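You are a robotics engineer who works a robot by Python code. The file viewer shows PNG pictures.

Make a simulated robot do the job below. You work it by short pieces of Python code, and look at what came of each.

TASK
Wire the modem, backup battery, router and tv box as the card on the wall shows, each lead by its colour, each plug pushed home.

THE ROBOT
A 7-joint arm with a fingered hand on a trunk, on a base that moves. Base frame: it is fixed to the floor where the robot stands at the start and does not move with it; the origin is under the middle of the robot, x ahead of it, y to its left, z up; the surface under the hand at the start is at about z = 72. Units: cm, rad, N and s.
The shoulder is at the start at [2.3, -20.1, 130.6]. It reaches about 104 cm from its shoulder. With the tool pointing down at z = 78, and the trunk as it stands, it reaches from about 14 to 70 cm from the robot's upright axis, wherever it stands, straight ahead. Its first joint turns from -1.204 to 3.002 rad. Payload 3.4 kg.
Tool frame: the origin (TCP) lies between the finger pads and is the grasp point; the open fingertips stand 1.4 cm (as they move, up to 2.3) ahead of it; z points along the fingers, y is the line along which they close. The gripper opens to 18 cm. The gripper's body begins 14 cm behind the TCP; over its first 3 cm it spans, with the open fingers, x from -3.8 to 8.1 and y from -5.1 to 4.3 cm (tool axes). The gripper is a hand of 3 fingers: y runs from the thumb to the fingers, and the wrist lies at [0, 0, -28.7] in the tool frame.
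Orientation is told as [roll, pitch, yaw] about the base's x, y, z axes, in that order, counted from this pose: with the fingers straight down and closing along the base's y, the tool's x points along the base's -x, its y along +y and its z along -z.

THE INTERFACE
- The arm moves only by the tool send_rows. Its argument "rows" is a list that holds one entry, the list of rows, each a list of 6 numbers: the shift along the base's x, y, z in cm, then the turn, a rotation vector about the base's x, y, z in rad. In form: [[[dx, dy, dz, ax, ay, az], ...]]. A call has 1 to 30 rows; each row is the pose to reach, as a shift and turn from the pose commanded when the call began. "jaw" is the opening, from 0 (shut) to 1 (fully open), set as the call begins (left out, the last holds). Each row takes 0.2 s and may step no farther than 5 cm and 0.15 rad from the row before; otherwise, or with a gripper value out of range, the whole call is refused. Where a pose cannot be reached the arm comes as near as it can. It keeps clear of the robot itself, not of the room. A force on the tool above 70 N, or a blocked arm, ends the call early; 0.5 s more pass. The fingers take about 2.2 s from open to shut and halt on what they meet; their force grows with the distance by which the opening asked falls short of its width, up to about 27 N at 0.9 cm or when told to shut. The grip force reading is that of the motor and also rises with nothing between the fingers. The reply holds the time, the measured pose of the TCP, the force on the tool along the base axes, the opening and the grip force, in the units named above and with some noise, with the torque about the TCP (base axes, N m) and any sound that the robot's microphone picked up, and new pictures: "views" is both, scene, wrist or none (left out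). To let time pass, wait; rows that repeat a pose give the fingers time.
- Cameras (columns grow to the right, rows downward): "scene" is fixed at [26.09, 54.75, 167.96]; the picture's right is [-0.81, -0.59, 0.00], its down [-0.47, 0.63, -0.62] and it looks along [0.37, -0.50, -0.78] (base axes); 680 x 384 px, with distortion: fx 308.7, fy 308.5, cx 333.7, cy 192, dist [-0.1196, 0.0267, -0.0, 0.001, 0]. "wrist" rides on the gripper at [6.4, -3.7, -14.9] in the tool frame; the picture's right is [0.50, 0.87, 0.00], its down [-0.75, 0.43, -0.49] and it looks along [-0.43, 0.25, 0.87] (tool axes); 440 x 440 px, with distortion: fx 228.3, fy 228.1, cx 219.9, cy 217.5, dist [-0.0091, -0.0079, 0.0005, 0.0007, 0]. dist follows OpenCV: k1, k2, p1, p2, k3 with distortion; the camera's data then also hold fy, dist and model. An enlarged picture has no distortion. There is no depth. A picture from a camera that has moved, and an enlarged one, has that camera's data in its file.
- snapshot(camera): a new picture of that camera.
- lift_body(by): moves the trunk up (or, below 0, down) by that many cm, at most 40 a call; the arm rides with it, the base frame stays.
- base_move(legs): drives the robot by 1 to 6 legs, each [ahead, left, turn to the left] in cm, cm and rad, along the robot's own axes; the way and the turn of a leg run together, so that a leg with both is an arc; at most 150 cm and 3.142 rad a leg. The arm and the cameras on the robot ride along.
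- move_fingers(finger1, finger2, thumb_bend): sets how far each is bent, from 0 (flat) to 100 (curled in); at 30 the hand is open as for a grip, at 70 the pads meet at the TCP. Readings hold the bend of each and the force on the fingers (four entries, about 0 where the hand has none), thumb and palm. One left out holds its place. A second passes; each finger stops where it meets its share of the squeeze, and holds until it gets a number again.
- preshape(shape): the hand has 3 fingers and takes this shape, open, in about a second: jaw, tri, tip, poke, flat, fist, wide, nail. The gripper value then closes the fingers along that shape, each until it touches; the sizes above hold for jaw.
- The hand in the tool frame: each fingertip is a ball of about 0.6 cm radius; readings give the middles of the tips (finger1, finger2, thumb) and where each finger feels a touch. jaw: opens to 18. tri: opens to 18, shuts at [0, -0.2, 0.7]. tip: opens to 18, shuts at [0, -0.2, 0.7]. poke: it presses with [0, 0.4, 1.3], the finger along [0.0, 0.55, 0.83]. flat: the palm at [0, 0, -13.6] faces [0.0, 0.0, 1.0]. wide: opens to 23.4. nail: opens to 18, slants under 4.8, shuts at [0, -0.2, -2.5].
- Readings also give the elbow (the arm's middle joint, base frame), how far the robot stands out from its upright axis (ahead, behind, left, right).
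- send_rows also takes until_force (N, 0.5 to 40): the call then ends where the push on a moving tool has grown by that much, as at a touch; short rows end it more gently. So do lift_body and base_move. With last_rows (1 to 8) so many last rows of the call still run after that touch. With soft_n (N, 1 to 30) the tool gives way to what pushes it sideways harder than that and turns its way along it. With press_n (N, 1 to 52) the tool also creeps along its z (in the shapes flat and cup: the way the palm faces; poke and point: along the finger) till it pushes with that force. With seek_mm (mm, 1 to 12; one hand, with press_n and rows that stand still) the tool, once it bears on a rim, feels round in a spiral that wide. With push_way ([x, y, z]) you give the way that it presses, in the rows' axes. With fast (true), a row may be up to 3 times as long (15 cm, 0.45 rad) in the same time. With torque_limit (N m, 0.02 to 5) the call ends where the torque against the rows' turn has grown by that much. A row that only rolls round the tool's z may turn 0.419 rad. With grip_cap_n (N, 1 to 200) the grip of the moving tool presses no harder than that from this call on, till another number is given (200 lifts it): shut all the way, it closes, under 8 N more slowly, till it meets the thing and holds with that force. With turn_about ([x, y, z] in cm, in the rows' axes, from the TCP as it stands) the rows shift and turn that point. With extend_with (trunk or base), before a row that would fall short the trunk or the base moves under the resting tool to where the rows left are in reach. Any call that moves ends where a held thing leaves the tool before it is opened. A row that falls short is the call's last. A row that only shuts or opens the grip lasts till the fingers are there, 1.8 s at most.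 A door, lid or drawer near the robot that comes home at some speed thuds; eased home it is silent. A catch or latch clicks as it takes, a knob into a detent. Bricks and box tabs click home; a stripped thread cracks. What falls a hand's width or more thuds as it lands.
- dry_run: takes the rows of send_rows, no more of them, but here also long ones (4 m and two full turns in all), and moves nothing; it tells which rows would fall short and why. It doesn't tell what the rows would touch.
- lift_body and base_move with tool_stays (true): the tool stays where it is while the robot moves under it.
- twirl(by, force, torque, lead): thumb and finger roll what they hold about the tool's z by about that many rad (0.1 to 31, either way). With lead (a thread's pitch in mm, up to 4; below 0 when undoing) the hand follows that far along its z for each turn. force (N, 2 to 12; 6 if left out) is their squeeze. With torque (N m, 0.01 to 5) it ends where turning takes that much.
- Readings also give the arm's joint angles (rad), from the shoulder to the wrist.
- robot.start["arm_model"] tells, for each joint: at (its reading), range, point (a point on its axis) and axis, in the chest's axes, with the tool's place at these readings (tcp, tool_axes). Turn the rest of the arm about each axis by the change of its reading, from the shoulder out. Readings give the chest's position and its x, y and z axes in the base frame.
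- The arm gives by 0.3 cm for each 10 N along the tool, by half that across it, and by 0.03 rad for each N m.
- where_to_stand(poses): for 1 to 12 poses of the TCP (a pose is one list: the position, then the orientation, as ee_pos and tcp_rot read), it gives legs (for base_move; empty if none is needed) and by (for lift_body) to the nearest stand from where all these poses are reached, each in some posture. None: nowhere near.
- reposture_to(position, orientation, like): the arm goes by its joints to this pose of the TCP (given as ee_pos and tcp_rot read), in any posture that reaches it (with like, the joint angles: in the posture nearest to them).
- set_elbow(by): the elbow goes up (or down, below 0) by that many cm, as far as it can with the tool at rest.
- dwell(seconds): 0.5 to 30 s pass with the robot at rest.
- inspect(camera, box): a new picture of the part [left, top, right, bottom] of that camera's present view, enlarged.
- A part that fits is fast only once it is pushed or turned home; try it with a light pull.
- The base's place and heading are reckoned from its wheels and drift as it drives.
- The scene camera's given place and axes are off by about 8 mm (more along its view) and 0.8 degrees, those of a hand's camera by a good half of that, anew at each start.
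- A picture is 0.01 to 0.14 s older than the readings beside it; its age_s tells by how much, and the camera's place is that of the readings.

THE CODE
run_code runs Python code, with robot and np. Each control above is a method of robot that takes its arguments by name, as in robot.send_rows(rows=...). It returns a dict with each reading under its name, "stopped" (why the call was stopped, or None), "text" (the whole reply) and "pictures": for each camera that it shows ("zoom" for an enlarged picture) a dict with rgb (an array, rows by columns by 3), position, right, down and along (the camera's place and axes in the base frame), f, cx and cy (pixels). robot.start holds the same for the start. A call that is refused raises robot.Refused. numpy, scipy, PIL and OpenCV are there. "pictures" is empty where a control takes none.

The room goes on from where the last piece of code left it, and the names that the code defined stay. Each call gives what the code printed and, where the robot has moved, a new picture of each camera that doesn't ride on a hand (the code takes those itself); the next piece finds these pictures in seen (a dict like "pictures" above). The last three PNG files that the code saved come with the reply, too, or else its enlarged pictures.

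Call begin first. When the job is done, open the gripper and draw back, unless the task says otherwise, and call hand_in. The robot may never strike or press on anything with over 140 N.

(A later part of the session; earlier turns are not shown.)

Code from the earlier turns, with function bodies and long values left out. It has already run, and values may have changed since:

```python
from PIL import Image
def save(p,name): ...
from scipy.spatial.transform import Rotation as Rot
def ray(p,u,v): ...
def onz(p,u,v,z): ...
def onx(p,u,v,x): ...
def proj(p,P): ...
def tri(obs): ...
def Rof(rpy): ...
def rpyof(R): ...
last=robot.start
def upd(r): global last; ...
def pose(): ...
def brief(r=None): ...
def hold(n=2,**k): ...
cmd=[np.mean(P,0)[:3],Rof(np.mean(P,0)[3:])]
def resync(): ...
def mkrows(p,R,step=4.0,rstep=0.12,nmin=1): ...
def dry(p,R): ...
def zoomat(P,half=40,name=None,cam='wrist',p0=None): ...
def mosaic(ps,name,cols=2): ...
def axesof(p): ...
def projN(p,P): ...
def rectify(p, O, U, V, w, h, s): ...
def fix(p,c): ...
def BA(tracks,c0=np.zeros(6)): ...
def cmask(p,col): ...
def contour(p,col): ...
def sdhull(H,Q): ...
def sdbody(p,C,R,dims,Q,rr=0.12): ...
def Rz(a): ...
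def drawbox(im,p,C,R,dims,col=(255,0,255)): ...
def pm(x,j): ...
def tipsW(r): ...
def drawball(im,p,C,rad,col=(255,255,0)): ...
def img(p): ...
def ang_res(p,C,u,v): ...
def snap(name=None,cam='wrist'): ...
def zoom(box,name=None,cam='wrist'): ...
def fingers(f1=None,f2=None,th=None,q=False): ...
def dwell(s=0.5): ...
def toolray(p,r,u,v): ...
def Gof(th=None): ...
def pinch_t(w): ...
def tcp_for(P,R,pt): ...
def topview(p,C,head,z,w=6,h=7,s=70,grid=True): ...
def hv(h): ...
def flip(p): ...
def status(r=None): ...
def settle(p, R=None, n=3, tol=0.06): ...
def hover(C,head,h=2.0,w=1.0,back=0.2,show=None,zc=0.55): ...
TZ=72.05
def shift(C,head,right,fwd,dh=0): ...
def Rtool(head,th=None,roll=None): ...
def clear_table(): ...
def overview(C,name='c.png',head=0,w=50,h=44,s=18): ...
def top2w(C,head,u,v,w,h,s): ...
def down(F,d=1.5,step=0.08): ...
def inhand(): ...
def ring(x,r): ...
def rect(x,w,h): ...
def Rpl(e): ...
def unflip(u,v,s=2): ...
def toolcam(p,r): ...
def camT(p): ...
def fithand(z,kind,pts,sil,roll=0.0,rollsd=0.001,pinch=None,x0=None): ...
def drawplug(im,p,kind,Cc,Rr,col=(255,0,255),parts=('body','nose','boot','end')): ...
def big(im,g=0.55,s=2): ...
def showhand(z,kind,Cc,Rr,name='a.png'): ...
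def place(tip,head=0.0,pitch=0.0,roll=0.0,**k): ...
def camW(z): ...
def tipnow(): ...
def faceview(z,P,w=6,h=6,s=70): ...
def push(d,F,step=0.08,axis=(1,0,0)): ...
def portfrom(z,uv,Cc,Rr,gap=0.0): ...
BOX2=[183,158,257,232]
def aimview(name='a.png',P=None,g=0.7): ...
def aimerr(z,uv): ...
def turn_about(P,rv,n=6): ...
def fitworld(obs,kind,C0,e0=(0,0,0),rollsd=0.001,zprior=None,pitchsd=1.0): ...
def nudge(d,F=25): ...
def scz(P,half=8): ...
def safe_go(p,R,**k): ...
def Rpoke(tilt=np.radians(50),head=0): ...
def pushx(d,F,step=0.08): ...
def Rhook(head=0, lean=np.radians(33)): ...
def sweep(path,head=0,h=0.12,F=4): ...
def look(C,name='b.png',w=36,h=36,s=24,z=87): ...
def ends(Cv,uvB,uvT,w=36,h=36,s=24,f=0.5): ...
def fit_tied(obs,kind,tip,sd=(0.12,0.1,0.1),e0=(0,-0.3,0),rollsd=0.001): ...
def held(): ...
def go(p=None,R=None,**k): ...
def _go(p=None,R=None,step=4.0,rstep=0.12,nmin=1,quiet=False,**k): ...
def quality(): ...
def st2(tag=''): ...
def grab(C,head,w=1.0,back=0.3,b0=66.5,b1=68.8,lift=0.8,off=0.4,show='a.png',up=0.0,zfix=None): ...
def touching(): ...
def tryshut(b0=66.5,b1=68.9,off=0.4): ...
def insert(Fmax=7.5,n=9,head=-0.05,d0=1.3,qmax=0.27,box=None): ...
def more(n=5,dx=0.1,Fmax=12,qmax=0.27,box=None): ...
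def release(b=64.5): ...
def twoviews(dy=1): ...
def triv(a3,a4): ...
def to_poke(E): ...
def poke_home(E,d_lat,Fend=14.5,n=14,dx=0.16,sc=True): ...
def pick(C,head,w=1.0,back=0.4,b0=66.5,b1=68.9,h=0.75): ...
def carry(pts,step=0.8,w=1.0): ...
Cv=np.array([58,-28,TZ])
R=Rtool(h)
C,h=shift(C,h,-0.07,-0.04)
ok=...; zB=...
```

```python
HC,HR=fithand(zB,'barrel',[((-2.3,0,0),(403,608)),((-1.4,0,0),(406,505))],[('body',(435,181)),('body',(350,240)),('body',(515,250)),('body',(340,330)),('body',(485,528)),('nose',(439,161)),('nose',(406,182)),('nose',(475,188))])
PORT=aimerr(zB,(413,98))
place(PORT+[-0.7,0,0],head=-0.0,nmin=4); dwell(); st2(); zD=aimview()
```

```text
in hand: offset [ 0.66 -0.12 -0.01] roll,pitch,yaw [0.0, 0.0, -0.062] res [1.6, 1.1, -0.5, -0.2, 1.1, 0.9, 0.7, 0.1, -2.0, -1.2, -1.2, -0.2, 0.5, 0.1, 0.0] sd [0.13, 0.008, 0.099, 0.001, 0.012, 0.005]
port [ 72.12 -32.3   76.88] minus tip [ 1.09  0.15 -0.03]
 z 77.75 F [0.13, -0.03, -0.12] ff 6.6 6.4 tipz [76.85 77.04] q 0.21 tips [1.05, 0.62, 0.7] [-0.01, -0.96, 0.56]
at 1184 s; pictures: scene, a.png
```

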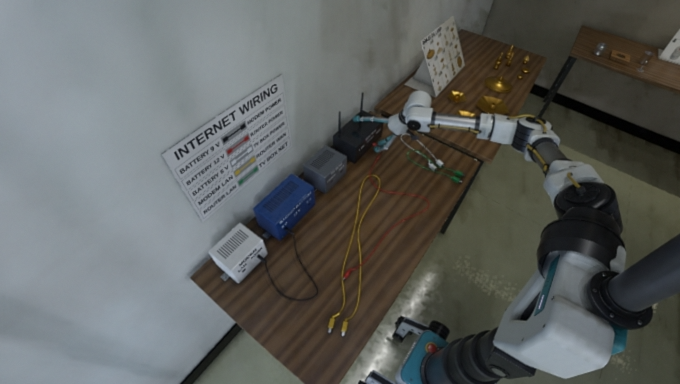

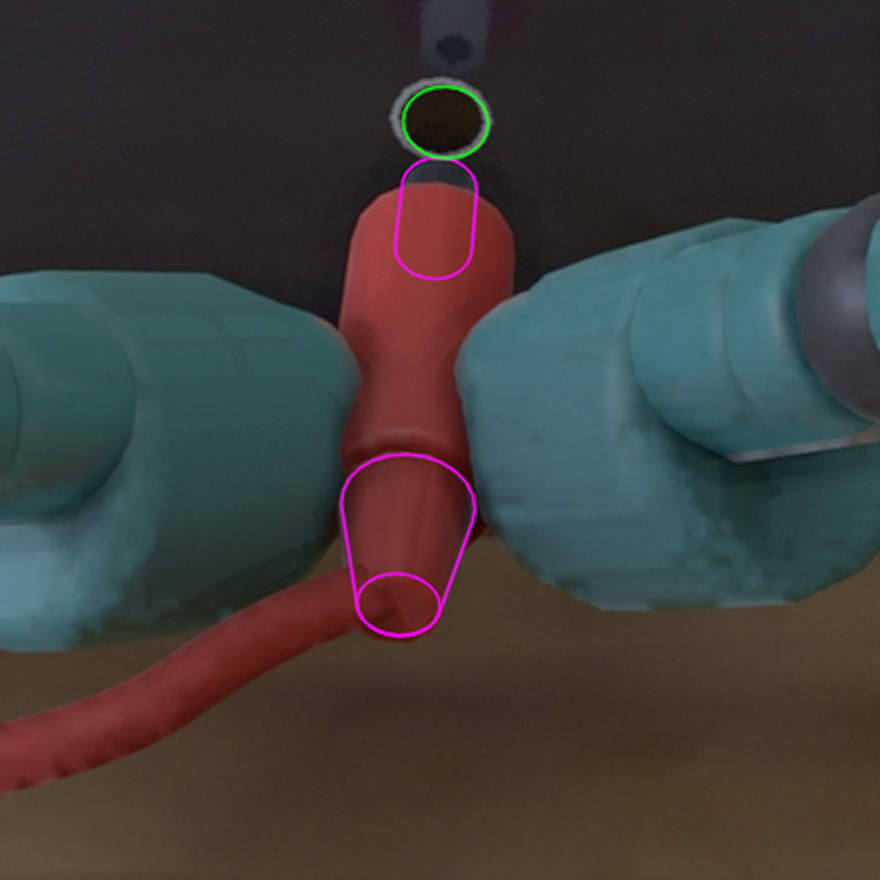

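```python
PORT=aimerr(zD,(442,118))
place(PORT+[-0.3,0,0],head=0.0,nmin=4); dwell()
BOX3=[183,175,257,249]
def creep(n,dx=0.08,Fmax=1.5,box=None,fy=0.0):
    ims=[]
    for i in range(n):
        F=np.array(last['mean force'])
        h=nudge([dx,np.clip(F[1]*fy,-0.04,0.04),0]); ims.append(big(zoom(box or BOX3)['rgb'],0.6,1)); q=quality()
        print('   depth %.2f'%(tipnow()-PORT)[0],'q',q,'tips',last['fingertips'][0],last['fingertips'][2],'tq',last.get('torque'))
        if h or q is None or last['mean force'][0]<-Fmax: break
    mosaic(ims[-8:],'a.png',4)
creep(7)
```

```text
port [ 72.12 -32.28  76.91] minus tip [0.7  0.02 0.04]
cmd [ 69.01 -32.26  77.83] ee [68.92, -31.96, 77.8] F [0.04, -0.34, 0.03] ff 6.6 6.4 heard None touch [[0.8, 0.33, 0.81], [0.18, -0.67, 0.75]]
   depth -0.22 q 0.12 tips [1.05, 0.62, 0.7] [-0.01, -0.96, 0.56] tq None
cmd [ 69.09 -32.26  77.83] ee [69.07, -32.05, 77.65] F [0.51, -0.51, -0.15] ff 6.5 6.4 heard None touch [[0.8, 0.31, 0.76], [0.19, -0.72, 0.79]]
   depth -0.14 q 0.13 tips [1.05, 0.62, 0.7] [-0.01, -0.96, 0.56] tq None
cmd [ 69.17 -32.26  77.83] ee [68.99, -32.03, 77.62] F [0.32, 0.1, -0.6] ff 6.5 6.5 heard None touch [[0.86, 0.32, 0.82], [0.26, -0.69, 0.74]]
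   depth -0.06 q 0.15 tips [1.05, 0.62, 0.7] [-0.01, -0.96, 0.56] tq None
cmd [ 69.25 -32.26  77.83] ee [69.1, -32.03, 77.75] F [-0.1, 0.02, -0.1] ff 6.6 6.3 heard None touch [[0.74, 0.3, 0.75], [0.16, -0.72, 0.81]]
   depth 0.02 q 0.12 tips [1.05, 0.62, 0.7] [-0.01, -0.96, 0.56] tq None
cmd [ 69.33 -32.26  77.83] ee [69.24, -31.94, 77.64] F [0.01, -0.33, -0.24] ff 6.5 6.4 heard None touch [[0.72, 0.17, 0.76], [0.25, -0.66, 0.8]]
   depth 0.10 q 0.14 tips [1.05, 0.62, 0.7] [-0.01, -0.96, 0.56] tq None
cmd [ 69.41 -32.26  77.83] ee [69.37, -31.97, 77.78] F [-0.78, 0.22, -0.27] ff 6.6 6.5 heard None touch [[0.81, 0.2, 0.84], [0.22, -0.67, 0.82]]
   depth 0.18 q 0.19 tips [1.05, 0.62, 0.7] [-0.01, -0.96, 0.56] tq None
cmd [ 69.49 -32.26  77.83] ee [69.37, -31.97, 77.78] F [-0.31, 0.07, -0.46] ff 6.7 6.5 heard None touch [[0.91, 0.23, 0.75], [0.13, -0.58, 0.74]]
   depth 0.26 q 0.1 tips [1.05, 0.62, 0.7] [-0.01, -0.96, 0.56] tq None
at 1195 s; pictures: scene, a.png
```

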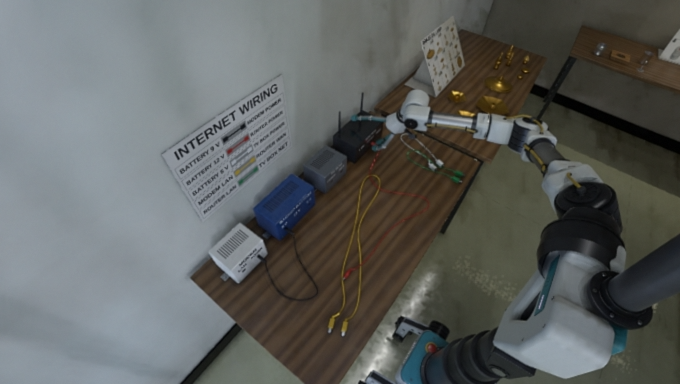

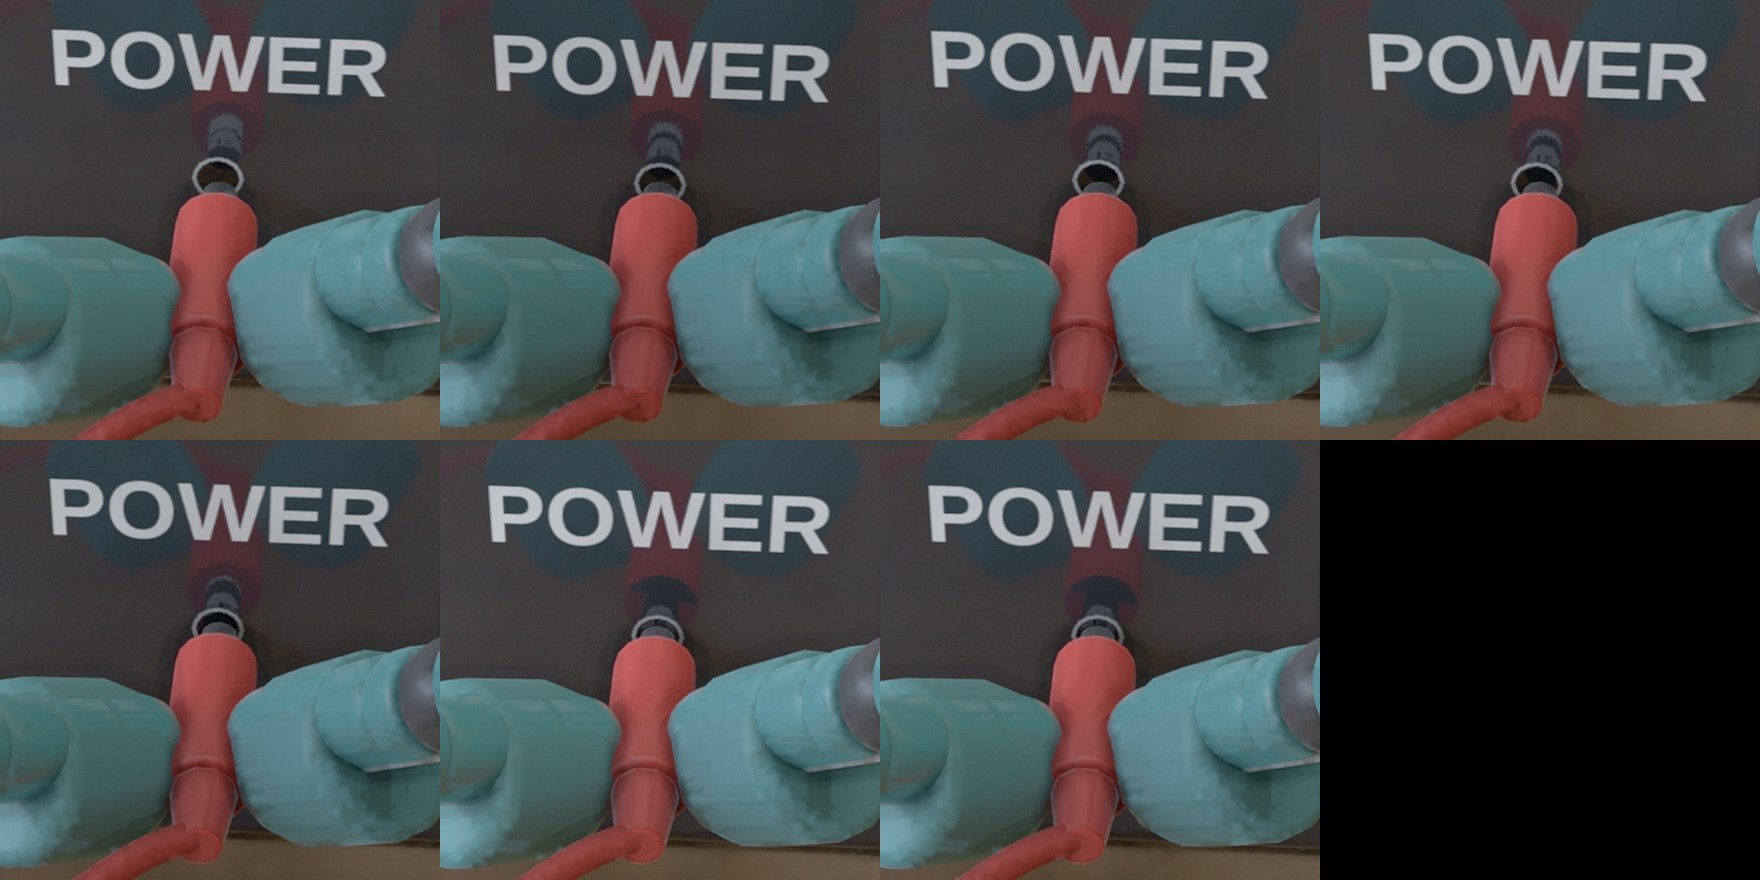

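```python
creep(6,dx=0.08,Fmax=2.0)
```

```text
cmd [ 69.57 -32.26  77.83] ee [69.57, -32.06, 77.8] F [-1.42, -0.27, -0.27] ff 6.6 6.5 heard None touch [[0.91, 0.22, 0.84], [0.18, -0.74, 0.78]]
   depth 0.34 q 0.19 tips [1.05, 0.62, 0.7] [-0.01, -0.96, 0.56] tq None
cmd [ 69.65 -32.26  77.83] ee [69.59, -32.03, 77.74] F [-1.7, -0.26, 0.27] ff 6.6 6.7 heard None touch [[0.87, 0.2, 0.81], [0.13, -0.7, 0.8]]
   depth 0.42 q 0.17 tips [1.05, 0.62, 0.7] [-0.01, -0.96, 0.56] tq None
cmd [ 69.73 -32.26  77.83] ee [69.6, -32.02, 77.76] F [-2.39, -0.26, -0.22] ff 6.6 6.6 heard None touch [[0.87, 0.25, 0.78], [0.23, -0.7, 0.79]]
   depth 0.50 q 0.17 tips [1.01, 0.5, 0.68] [-0.01, -0.96, 0.56] tq None
at 1200 s; pictures: scene, a.png
```

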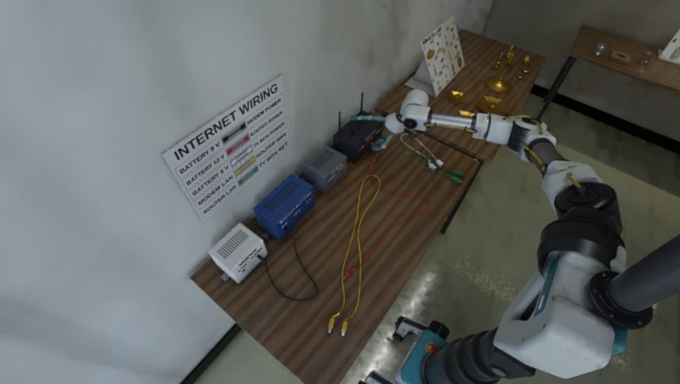

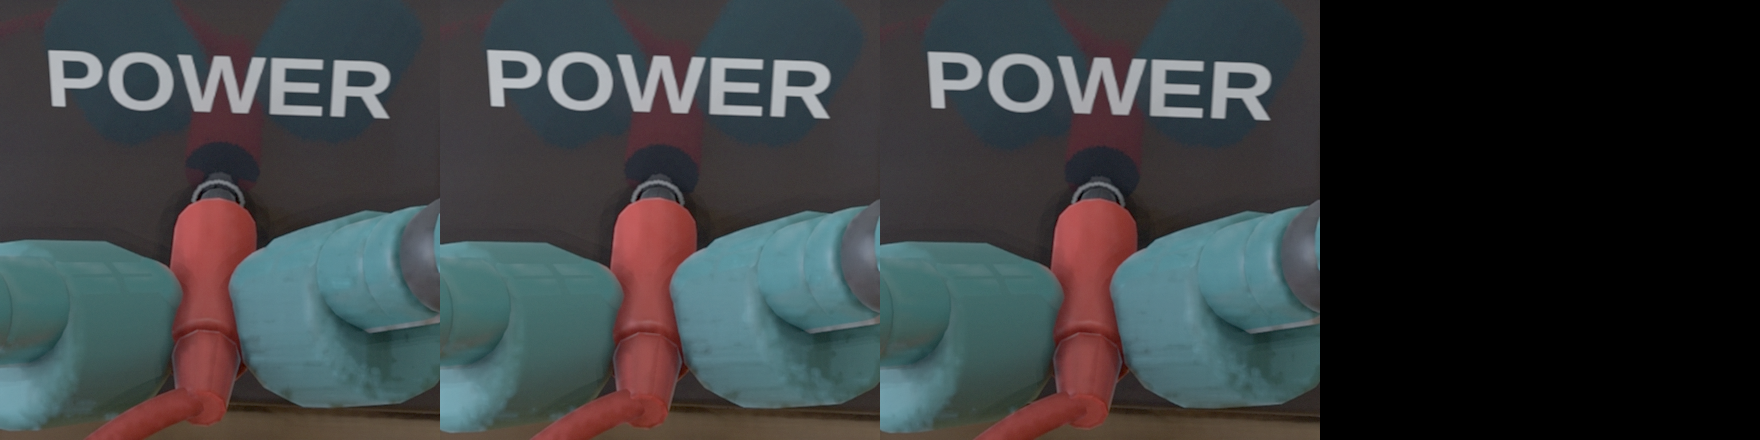

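```python
creep(6,dx=0.08,Fmax=5.0,fy=0.03)
```

```text
cmd [ 69.81 -32.27  77.83] ee [69.78, -32.17, 77.84] F [-2.96, -0.53, 0.29] ff 6.7 6.7 heard None touch [[0.88, 0.1, 0.82], [0.23, -0.7, 0.84]]
   depth 0.58 q 0.22 tips [1.07, 0.5, 0.67] [-0.01, -0.96, 0.56] tq None
cmd [ 69.89 -32.29  77.83] ee [69.8, -32.19, 77.87] F [-3.48, -0.27, 0.01] ff 6.8 6.7 heard None touch [[0.9, 0.07, 0.74], [0.19, -0.66, 0.85]]
   depth 0.66 q 0.18 tips [1.07, 0.5, 0.67] [-0.01, -0.96, 0.56] tq None
cmd [ 69.97 -32.3   77.83] ee [69.72, -32.13, 77.69] F [-3.62, -0.39, 0.2] ff 6.7 6.6 heard None touch [[0.95, 0.1, 0.83], [0.19, -0.81, 0.77]]
   depth 0.74 q 0.21 tips [1.07, 0.5, 0.67] [-0.01, -0.96, 0.56] tq None
cmd [ 70.05 -32.31  77.83] ee [69.77, -32.13, 77.66] F [-4.62, -0.45, 0.08] ff 6.7 6.6 heard None touch [[0.86, 0.18, 0.86], [0.18, -0.77, 0.78]]
   depth 0.82 q 0.12 tips [1.1, 0.44, 0.8] [-0.01, -0.96, 0.56] tq None
cmd [ 70.13 -32.32  77.83] ee [69.8, -32.16, 77.67] F [-4.48, -0.56, -0.23] ff 6.7 6.6 heard None touch [[0.93, 0.09, 0.91], [0.29, -0.8, 0.73]]
   depth 0.90 q 0.17 tips [1.1, 0.44, 0.8] [-0.01, -0.96, 0.56] tq None
cmd [ 70.21 -32.34  77.83] ee [69.88, -32.27, 77.62] F [-5.31, -0.95, 0.18] ff 6.4 6.4 heard None touch [[0.95, -0.04, 0.82], [0.38, -0.81, 0.76]]
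   depth 0.98 q 0.23 tips [1.15, 0.38, 0.65] [-0.01, -0.96, 0.56] tq None
at 1208 s; pictures: scene, a.png
```

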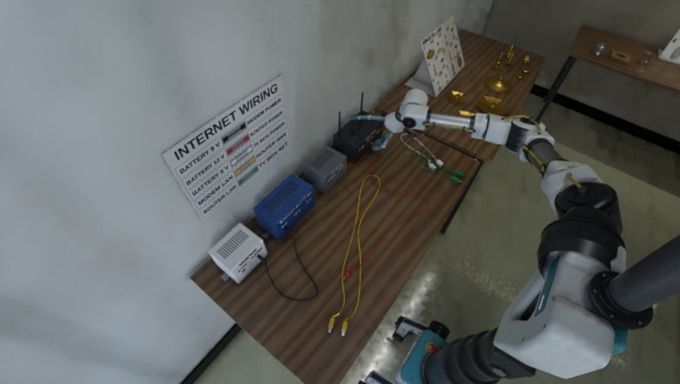

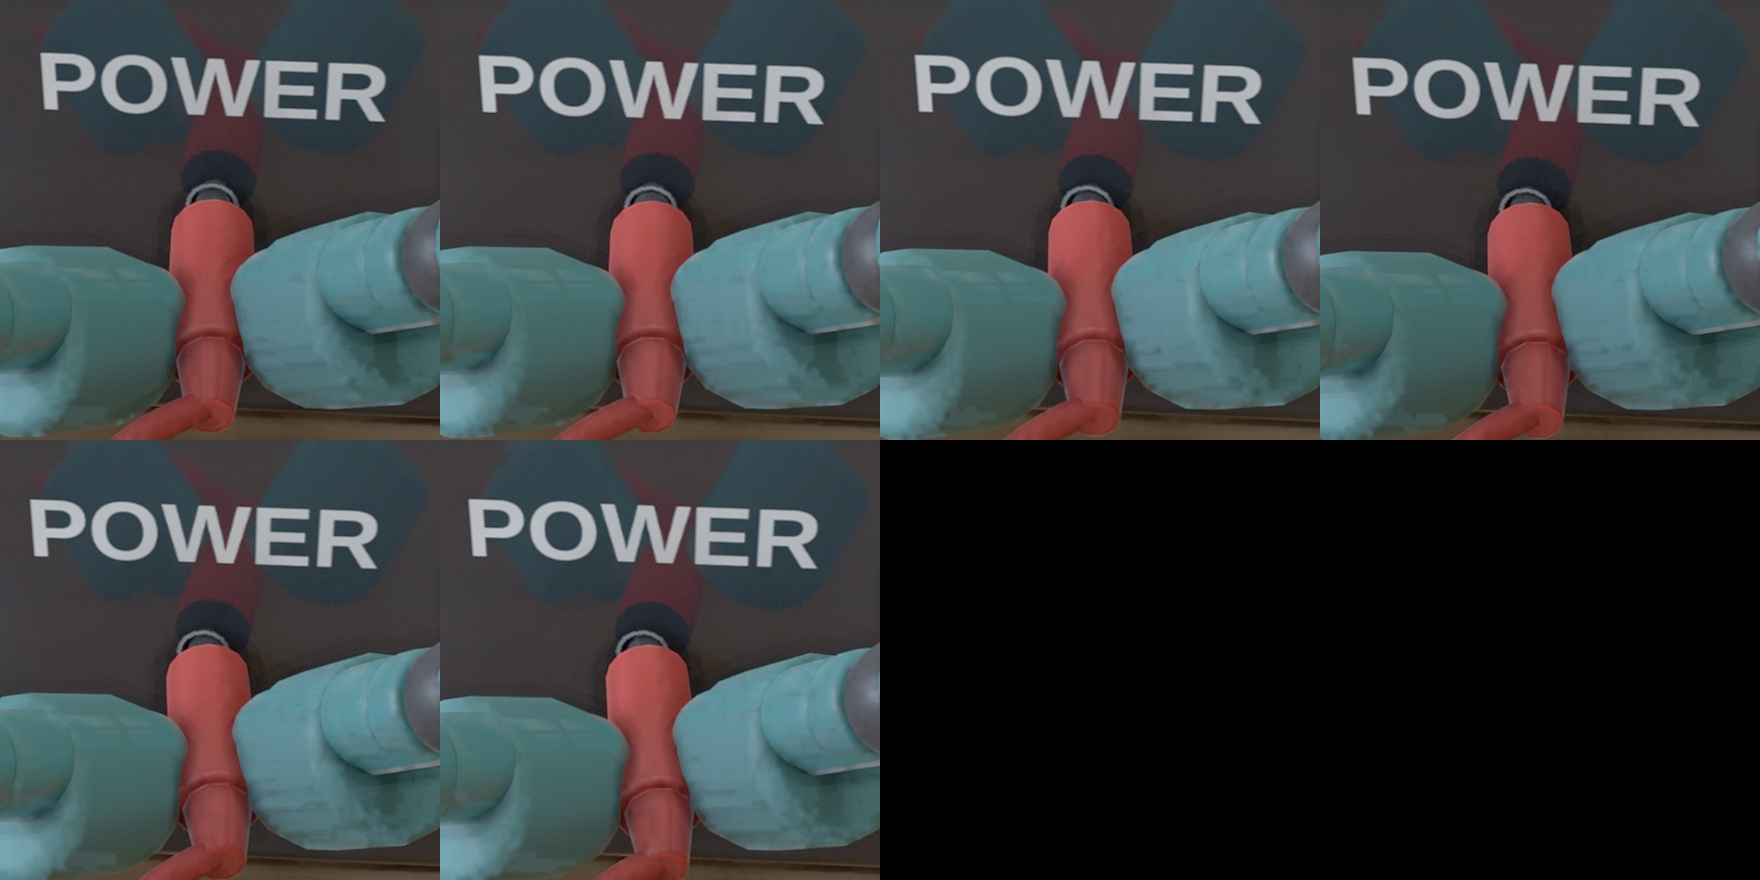

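```python
nudge([-0.15,0.08,0.0]); nudge([-0.15,0.05,0.0]); zz=big(zoom(BOX3)['rgb'],0.6,1)
z1=release(); Image.fromarray(np.hstack([zz,big(z1['rgb'],0.6,1)])).save('b.png')
z3,z4=twoviews()
```

```text
cmd [ 70.06 -32.26  77.83] ee [69.84, -32.21, 77.66] F [-3.49, -0.53, 0.36] ff 6.1 6.5 heard None touch [[1.03, -0.04, 0.81], [0.25, -0.82, 0.84]]
cmd [ 69.91 -32.21  77.83] ee [69.82, -32.09, 77.82] F [-1.99, -0.6, -0.54] ff 5.6 6.7 heard None touch [[0.92, 0.1, 0.79], [0.17, -0.79, 0.81]]
at 1223 s; pictures: scene, b.png, a.png
```

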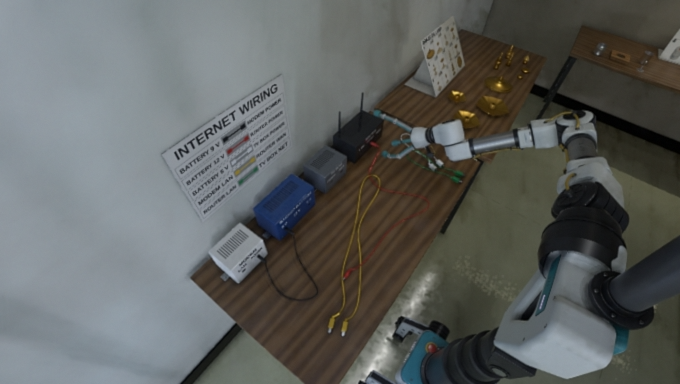

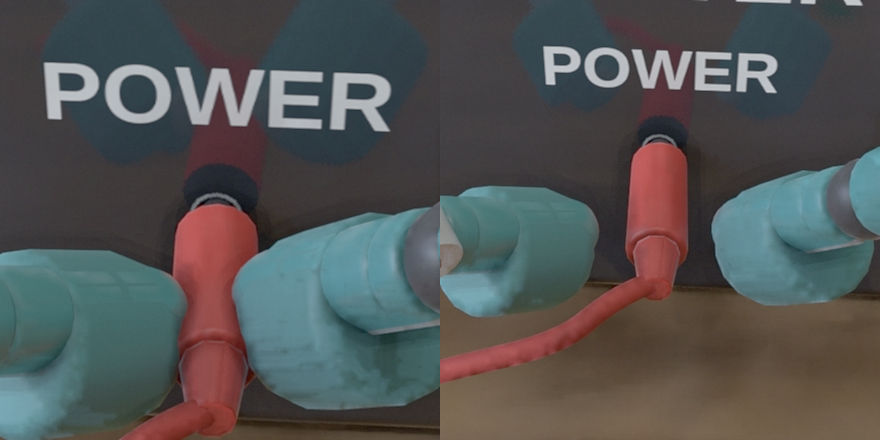

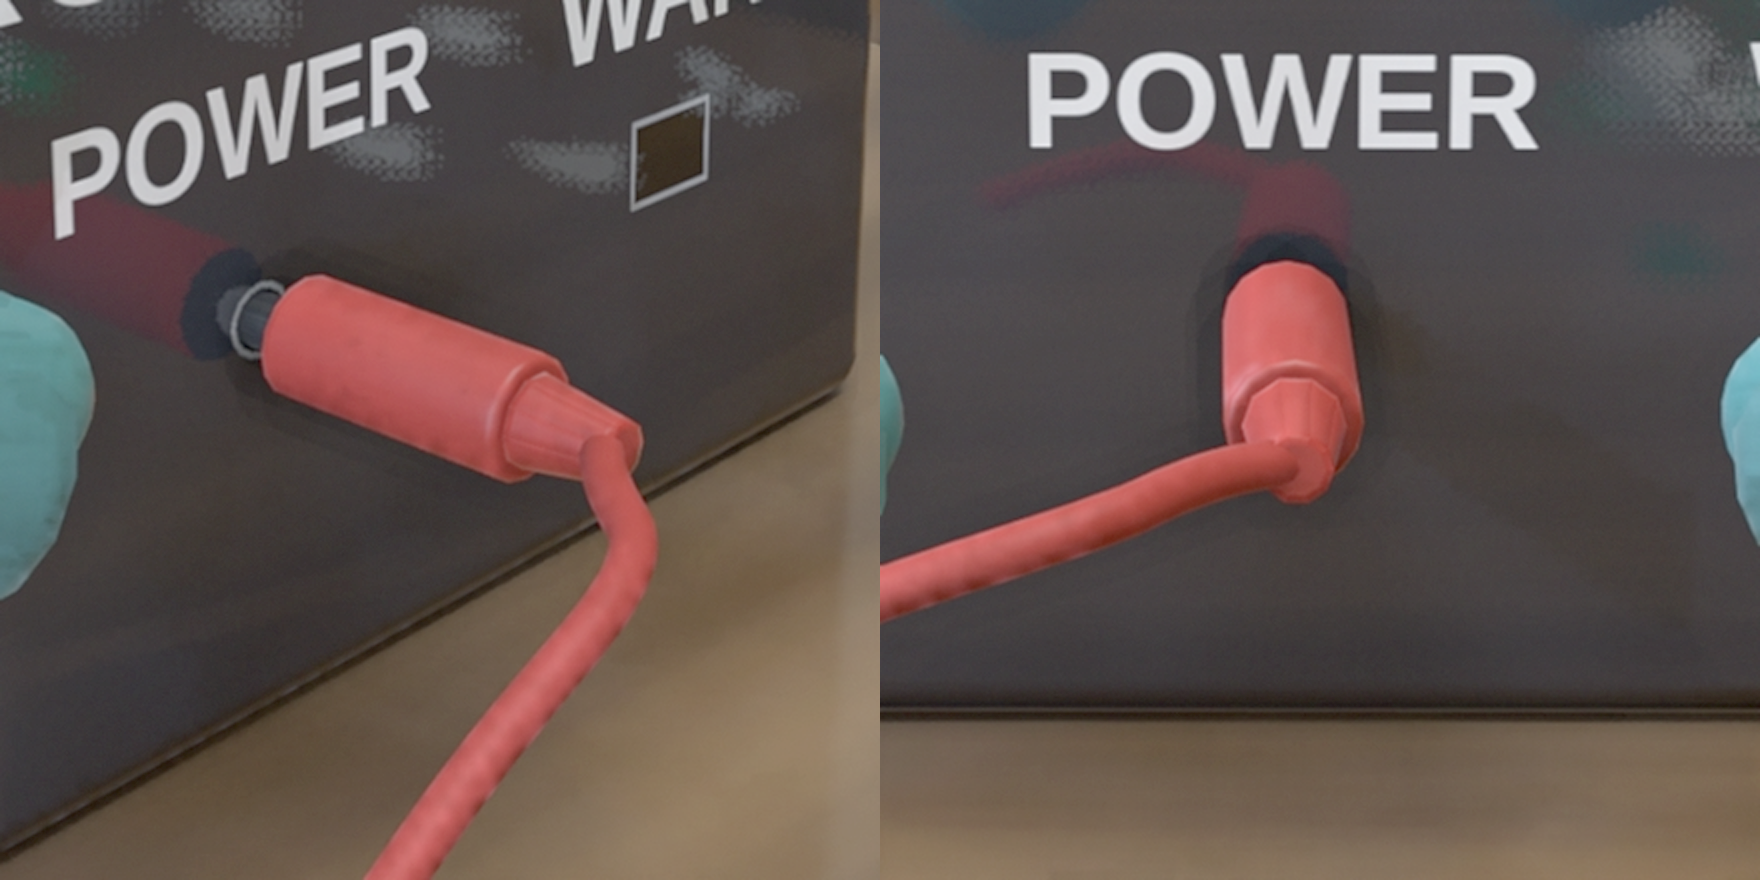

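```python
E=triv((625,449),(422,470)); print(E-PORT); zQ=to_poke(E)
```

```text
[ 67.85 -32.2   76.73] [0.06 0.06]
[-4.26  0.07 -0.18]
at 1232 s; pictures: scene, a.png
```

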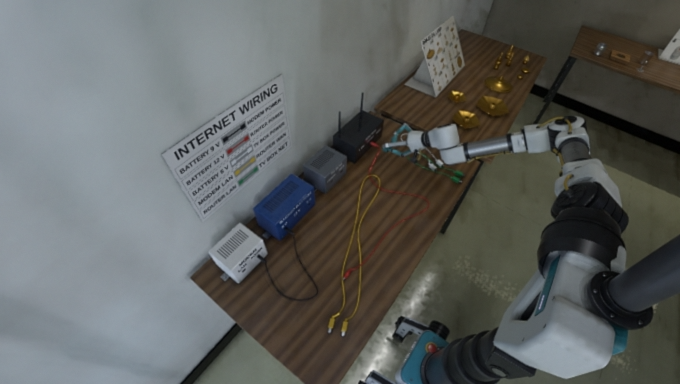

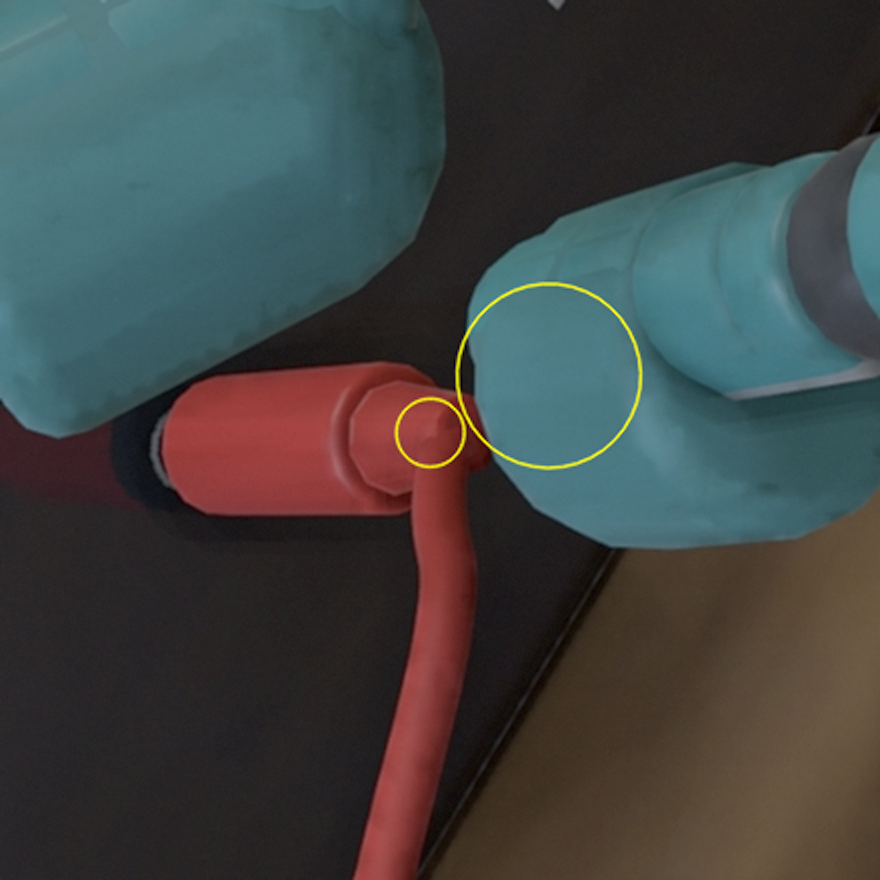

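```python
E2=onx(zQ,*unflip(455,430),E[0]); print(E2-E); poke_home(E2,(0.05,0.25))
```

```text
[ 0.   -0.15 -0.16]
push: stopped in row 16: the force on the tool changed b heard None None ee [66.84, -32.46, 76.99] F [-0.2, 0.6, -0.5] [-1.83, -0.01, -0.24] ff [0.0, 0.0, 0.0, 0.0, 1.2, 0.0] touch [None, None, [-0.05, 0.31, 1.1]] tips [0.0, 0.02, 0.74]
cmd [ 67.   -32.41  77.09] ee [66.85, -32.43, 77.04] F [-3.59, -0.14, -0.19] ff 0.1 2.4 heard None touch [None, [0.01, 0.31, 1.22]]
cmd [ 67.16 -32.41  77.19] ee [66.96, -32.36, 77.2] F [-5.64, 0.45, -0.44] ff 0.0 3.7 heard None touch [None, [0.01, 0.33, 1.07]]
cmd [ 67.32 -32.41  77.24] ee [66.94, -32.42, 77.15] F [-7.38, 0.11, 0.08] ff 0.0 4.7 heard None touch [None, [0.02, 0.19, 1.13]]
cmd [ 67.48 -32.41  77.24] ee [67.01, -32.46, 77.3] F [-9.2, -0.38, 0.15] ff 0.0 6.0 heard None touch [None, [-0.03, 0.18, 1.07]]
cmd [ 67.64 -32.41  77.24] ee [67.12, -32.41, 77.03] F [-11.01, -0.72, 0.19] ff 0.1 6.8 heard None touch [None, [-0.05, 0.31, 1.0]]
cmd [ 67.8  -32.41  77.24] ee [67.47, -32.29, 77.17] F [-8.81, -0.26, -0.07] ff 0.0 5.7 heard snap touch [None, [-0.07, 0.24, 1.07]]
cmd [ 67.96 -32.41  77.24] ee [67.52, -32.26, 77.23] F [-10.11, -0.16, 0.19] ff 0.0 7.1 heard None touch [None, [-0.01, 0.06, 1.09]]
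cmd [ 68.12 -32.41  77.24] ee [67.59, -32.33, 77.24] F [-13.05, 0.73, -0.21] ff 0.0 9.2 heard None touch [None, [-0.02, 0.15, 0.97]]
cmd [ 68.28 -32.41  77.24] ee [67.58, -32.34, 77.21] F [-17.59, 0.75, 0.39] ff 0.1 12.8 heard None touch [None, [0.02, 0.16, 1.02]]
went 0.7399999999999949
at 1253 s; pictures: scene, a.png
```

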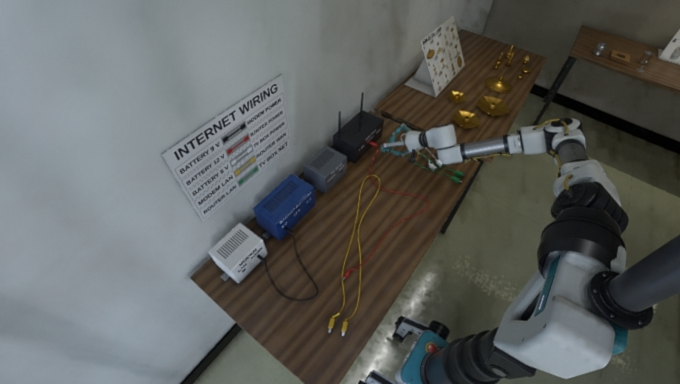

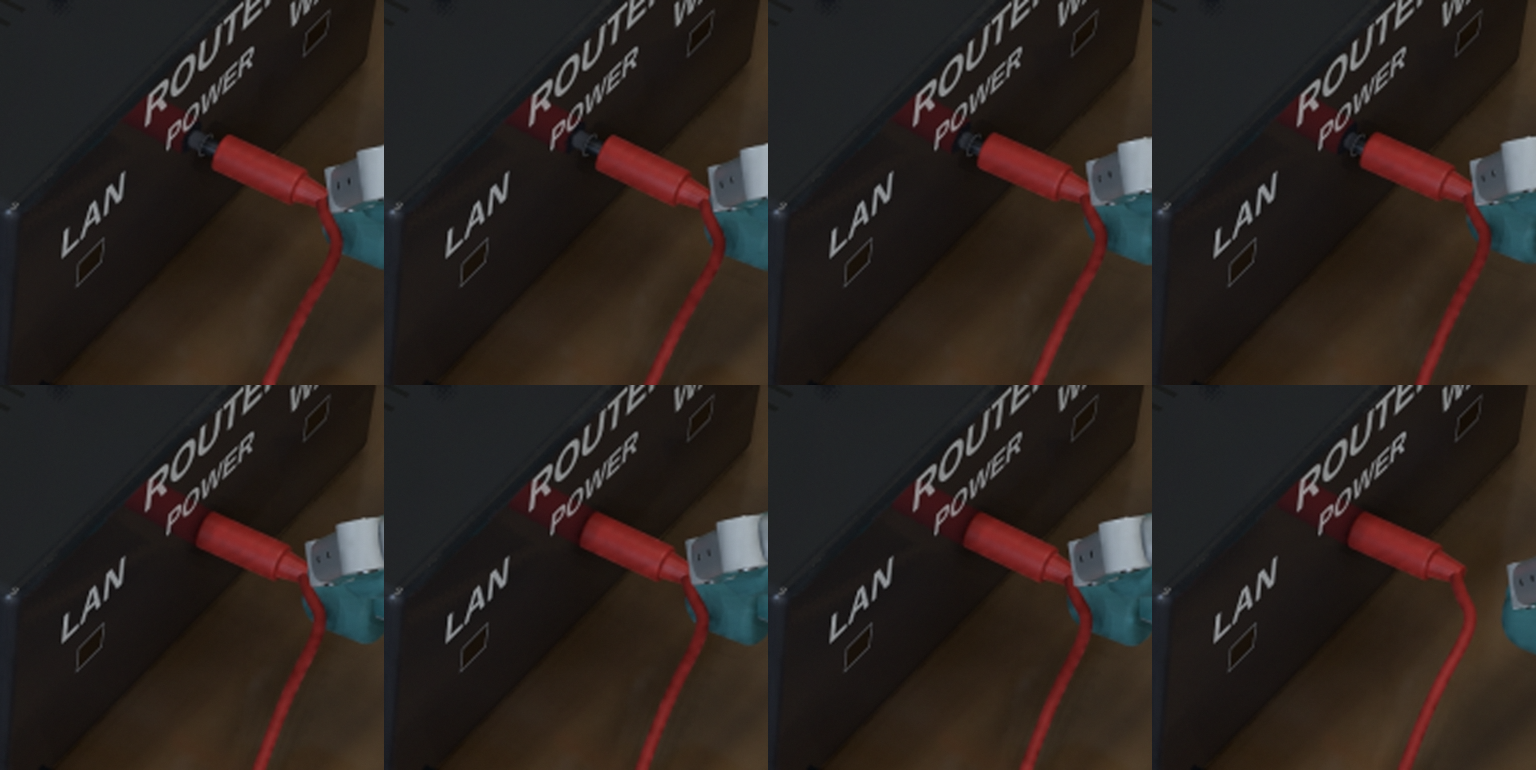

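```python
go(cmd[0]+[-3,0,7],step=1.5,quiet=True)
upd(robot.preshape(shape='tip')); dwell(1); resync()
safe_go([52,-10,92],Rtool(0,np.radians(5),0),step=3,quiet=True)
Cv=np.array([48,20,TZ]); p=look(Cv,'b.png',w=40,h=36,s=24)
```

```text
at 1265 s; pictures: scene, b.png
```

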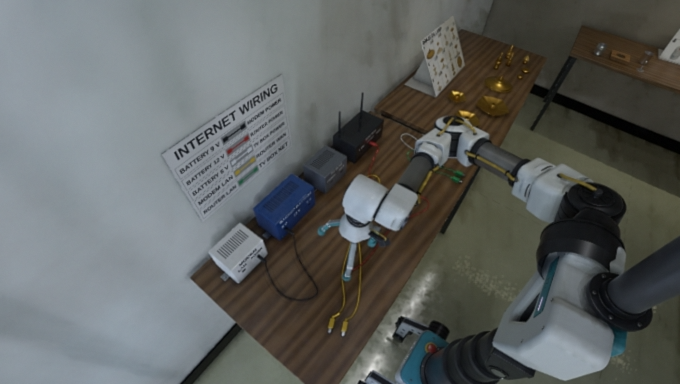

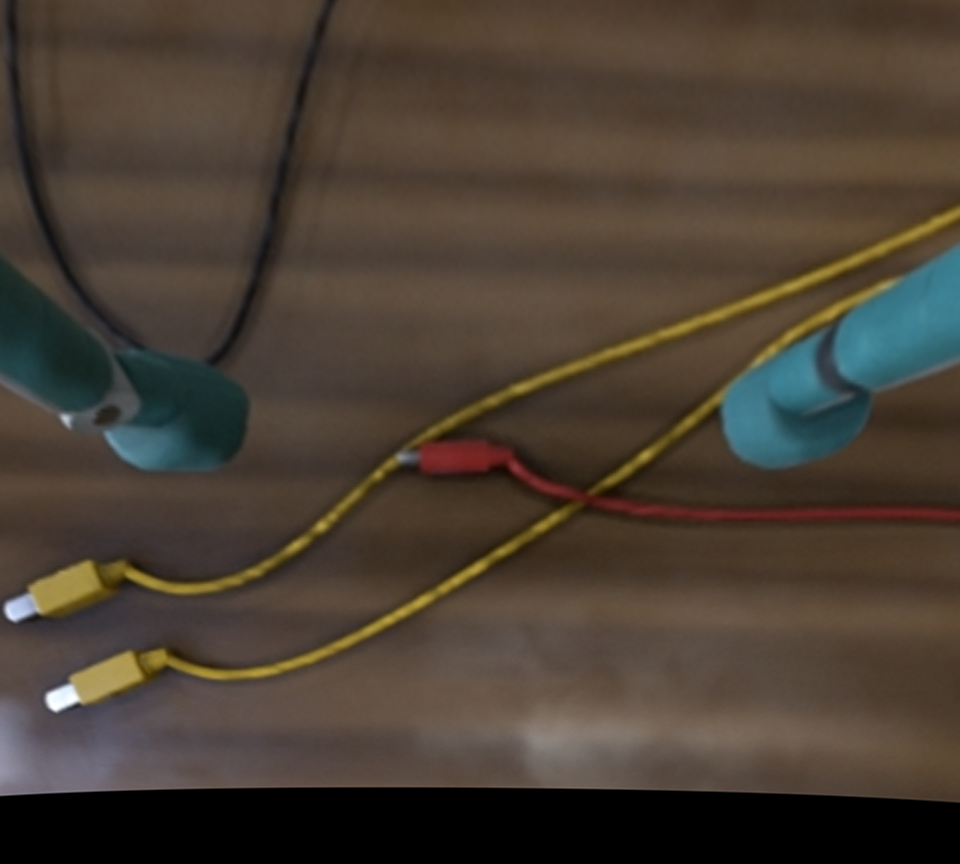

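```python
z=zoomat([45.3,15.4,TZ+0.3],30,'c.png')
sweep([(48.6,17.2),(52,19.5),(55,21.0)],head=0)
upd(robot.preshape(shape='tip')); dwell(1); resync()
p=look(Cv,'b.png',w=40,h=36,s=24)
```

```text
tip at touch [48.72 17.28 72.35]
t 1284.9 pos [51.69, 19.5, 73.28] rot [-0.575, -0.006, 1.576] F [-0.1, -0.1, 0.2] w 0.01 gf 0.1 stop None
t 1287.8 pos [54.62, 21.04, 73.23] rot [-0.577, -0.004, 1.575] F [-0.6, -1.0, -0.1] w 0.01 gf 0.1 stop None
at 1299 s; pictures: scene, c.png, b.png
```

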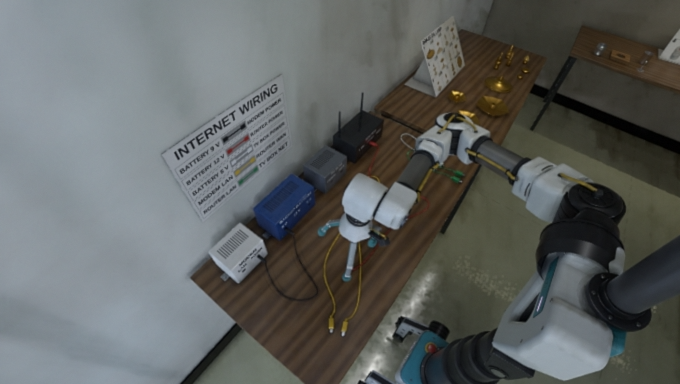

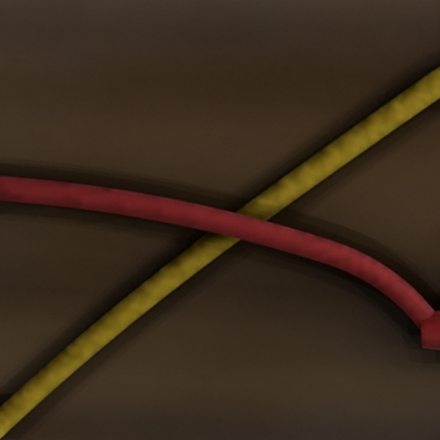

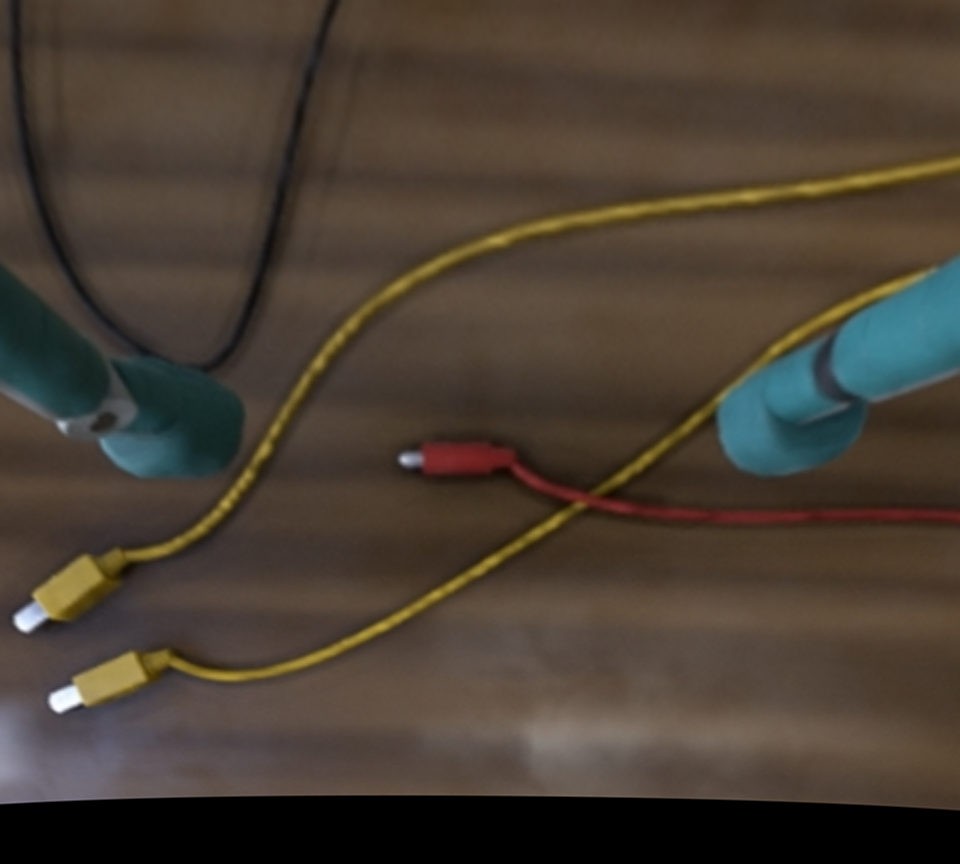

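```python
C,h=ends(Cv,(513,458),(399,461),40,36,24); print(C,np.degrees(h))
R=Rtool(h); r=safe_go(tcp_for(C+[0,0,8],R,pinch_t(1)),R,step=2,quiet=True)
if r is not None:
    fingers(63,0,63.4); dwell()
    z=hover(C,h,h=2.5,show='a.png'); print(last['joints'] if 'joints' in last else last.keys())
```

```text
[46.85 21.   72.65] 91.50743575877497
tips [[1.96, 1.1, 0.84], [-11.97, 6.9, -1.54], [0.01, -2.36, 0.69]] bend [63.0, 0.0, 63.0] ff [0.1, 0.0, 0.0, 0.1, 0.0, 0.0] F [1.0, 0.8, -0.1] None
dict_keys(['stopped', 'text', 'time_s', 'ee_pos', 'tcp_rot', 'force', 'mean force', 'wrist_torque', 'gripper_width', 'gripper_force', 'shape', 'bend', 'finger forces', 'fingertips', 'joint angles', 'elbow', 'trunk travel left (down, up)', 'robot x, y, heading', 'stands out', 'chest position', 'chest axes', 'pictures'])
at 1305 s; pictures: scene, a.png
```

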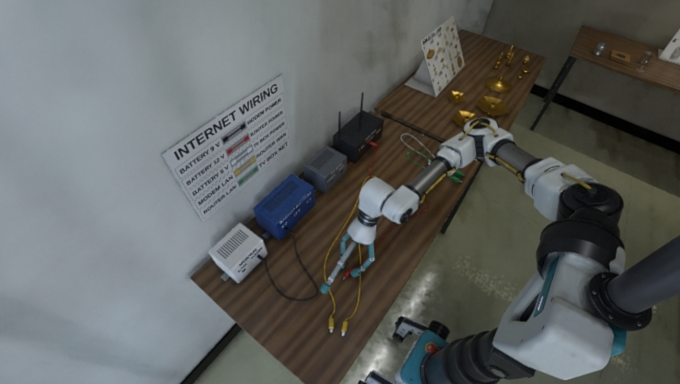

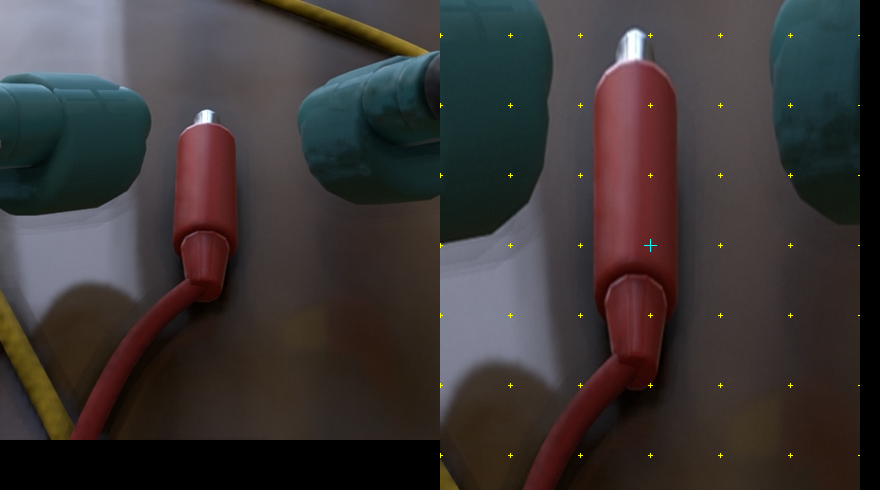

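```python
ps=[dwell()['ee_pos'] for i in range(3)]; print(cmd[0],np.mean(ps,0),Rot.from_matrix(Rof(last['tcp_rot'])@cmd[1].T).as_rotvec())
C,h=shift(C,h,-0.2,0.49)
resync(); z=hover(C,h,h=2.5,show='a.png'); print(cmd[0],last['ee_pos'])
```

```text
[46.84 21.06 76.07] [46.86 21.25 76.21] [-0.  0. -0.]
[46.63 21.55 76.07] [46.67, 21.49, 75.94]
at 1308 s; pictures: scene, a.png
```

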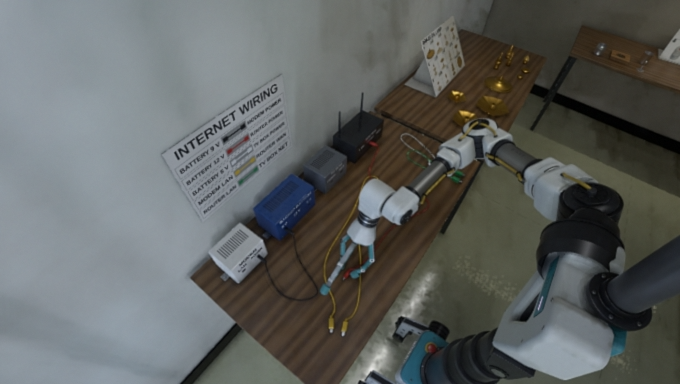

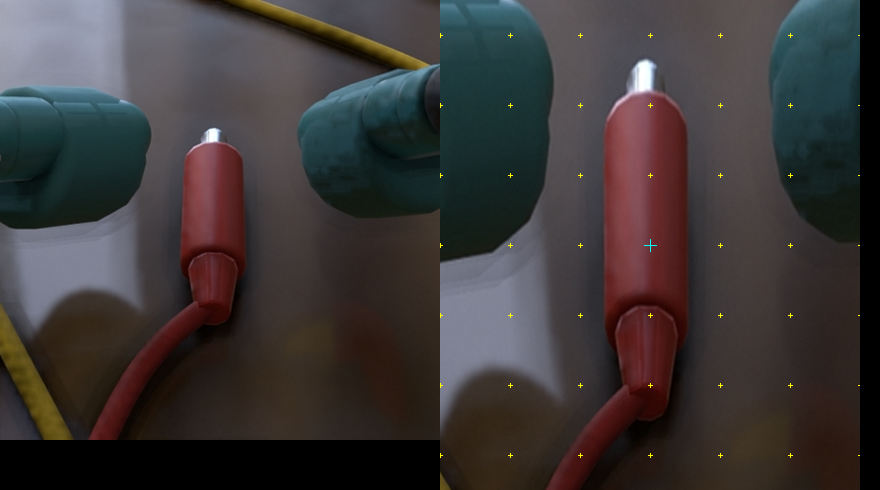

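```python
C,h=shift(C,h,-0.05,0.03); ok=pick(C,h,back=0.6)
```

```text
touch z 73.88 F [-0.11, -0.84, 3.64] ff 3.7 0.3 tipz [72.86 72.98] q None tips [1.12, 0.81, 0.84] [0.0, -1.66, 0.62]
free 5 z 73.89 F [0.04, 0.24, 0.12] ff 0.0 0.0 tipz [72.87 72.92] q None tips [1.32, 0.73, 0.73] [-0.06, -1.49, 0.76]
shut z 73.89 F [0.17, -0.37, 0.46] ff 5.5 5.6 tipz [73.07 73.05] q 0.25 tips [0.94, 0.59, 0.64] [0.04, -0.92, 0.7]
ok False
at 1333 s; pictures: scene, a.png
```

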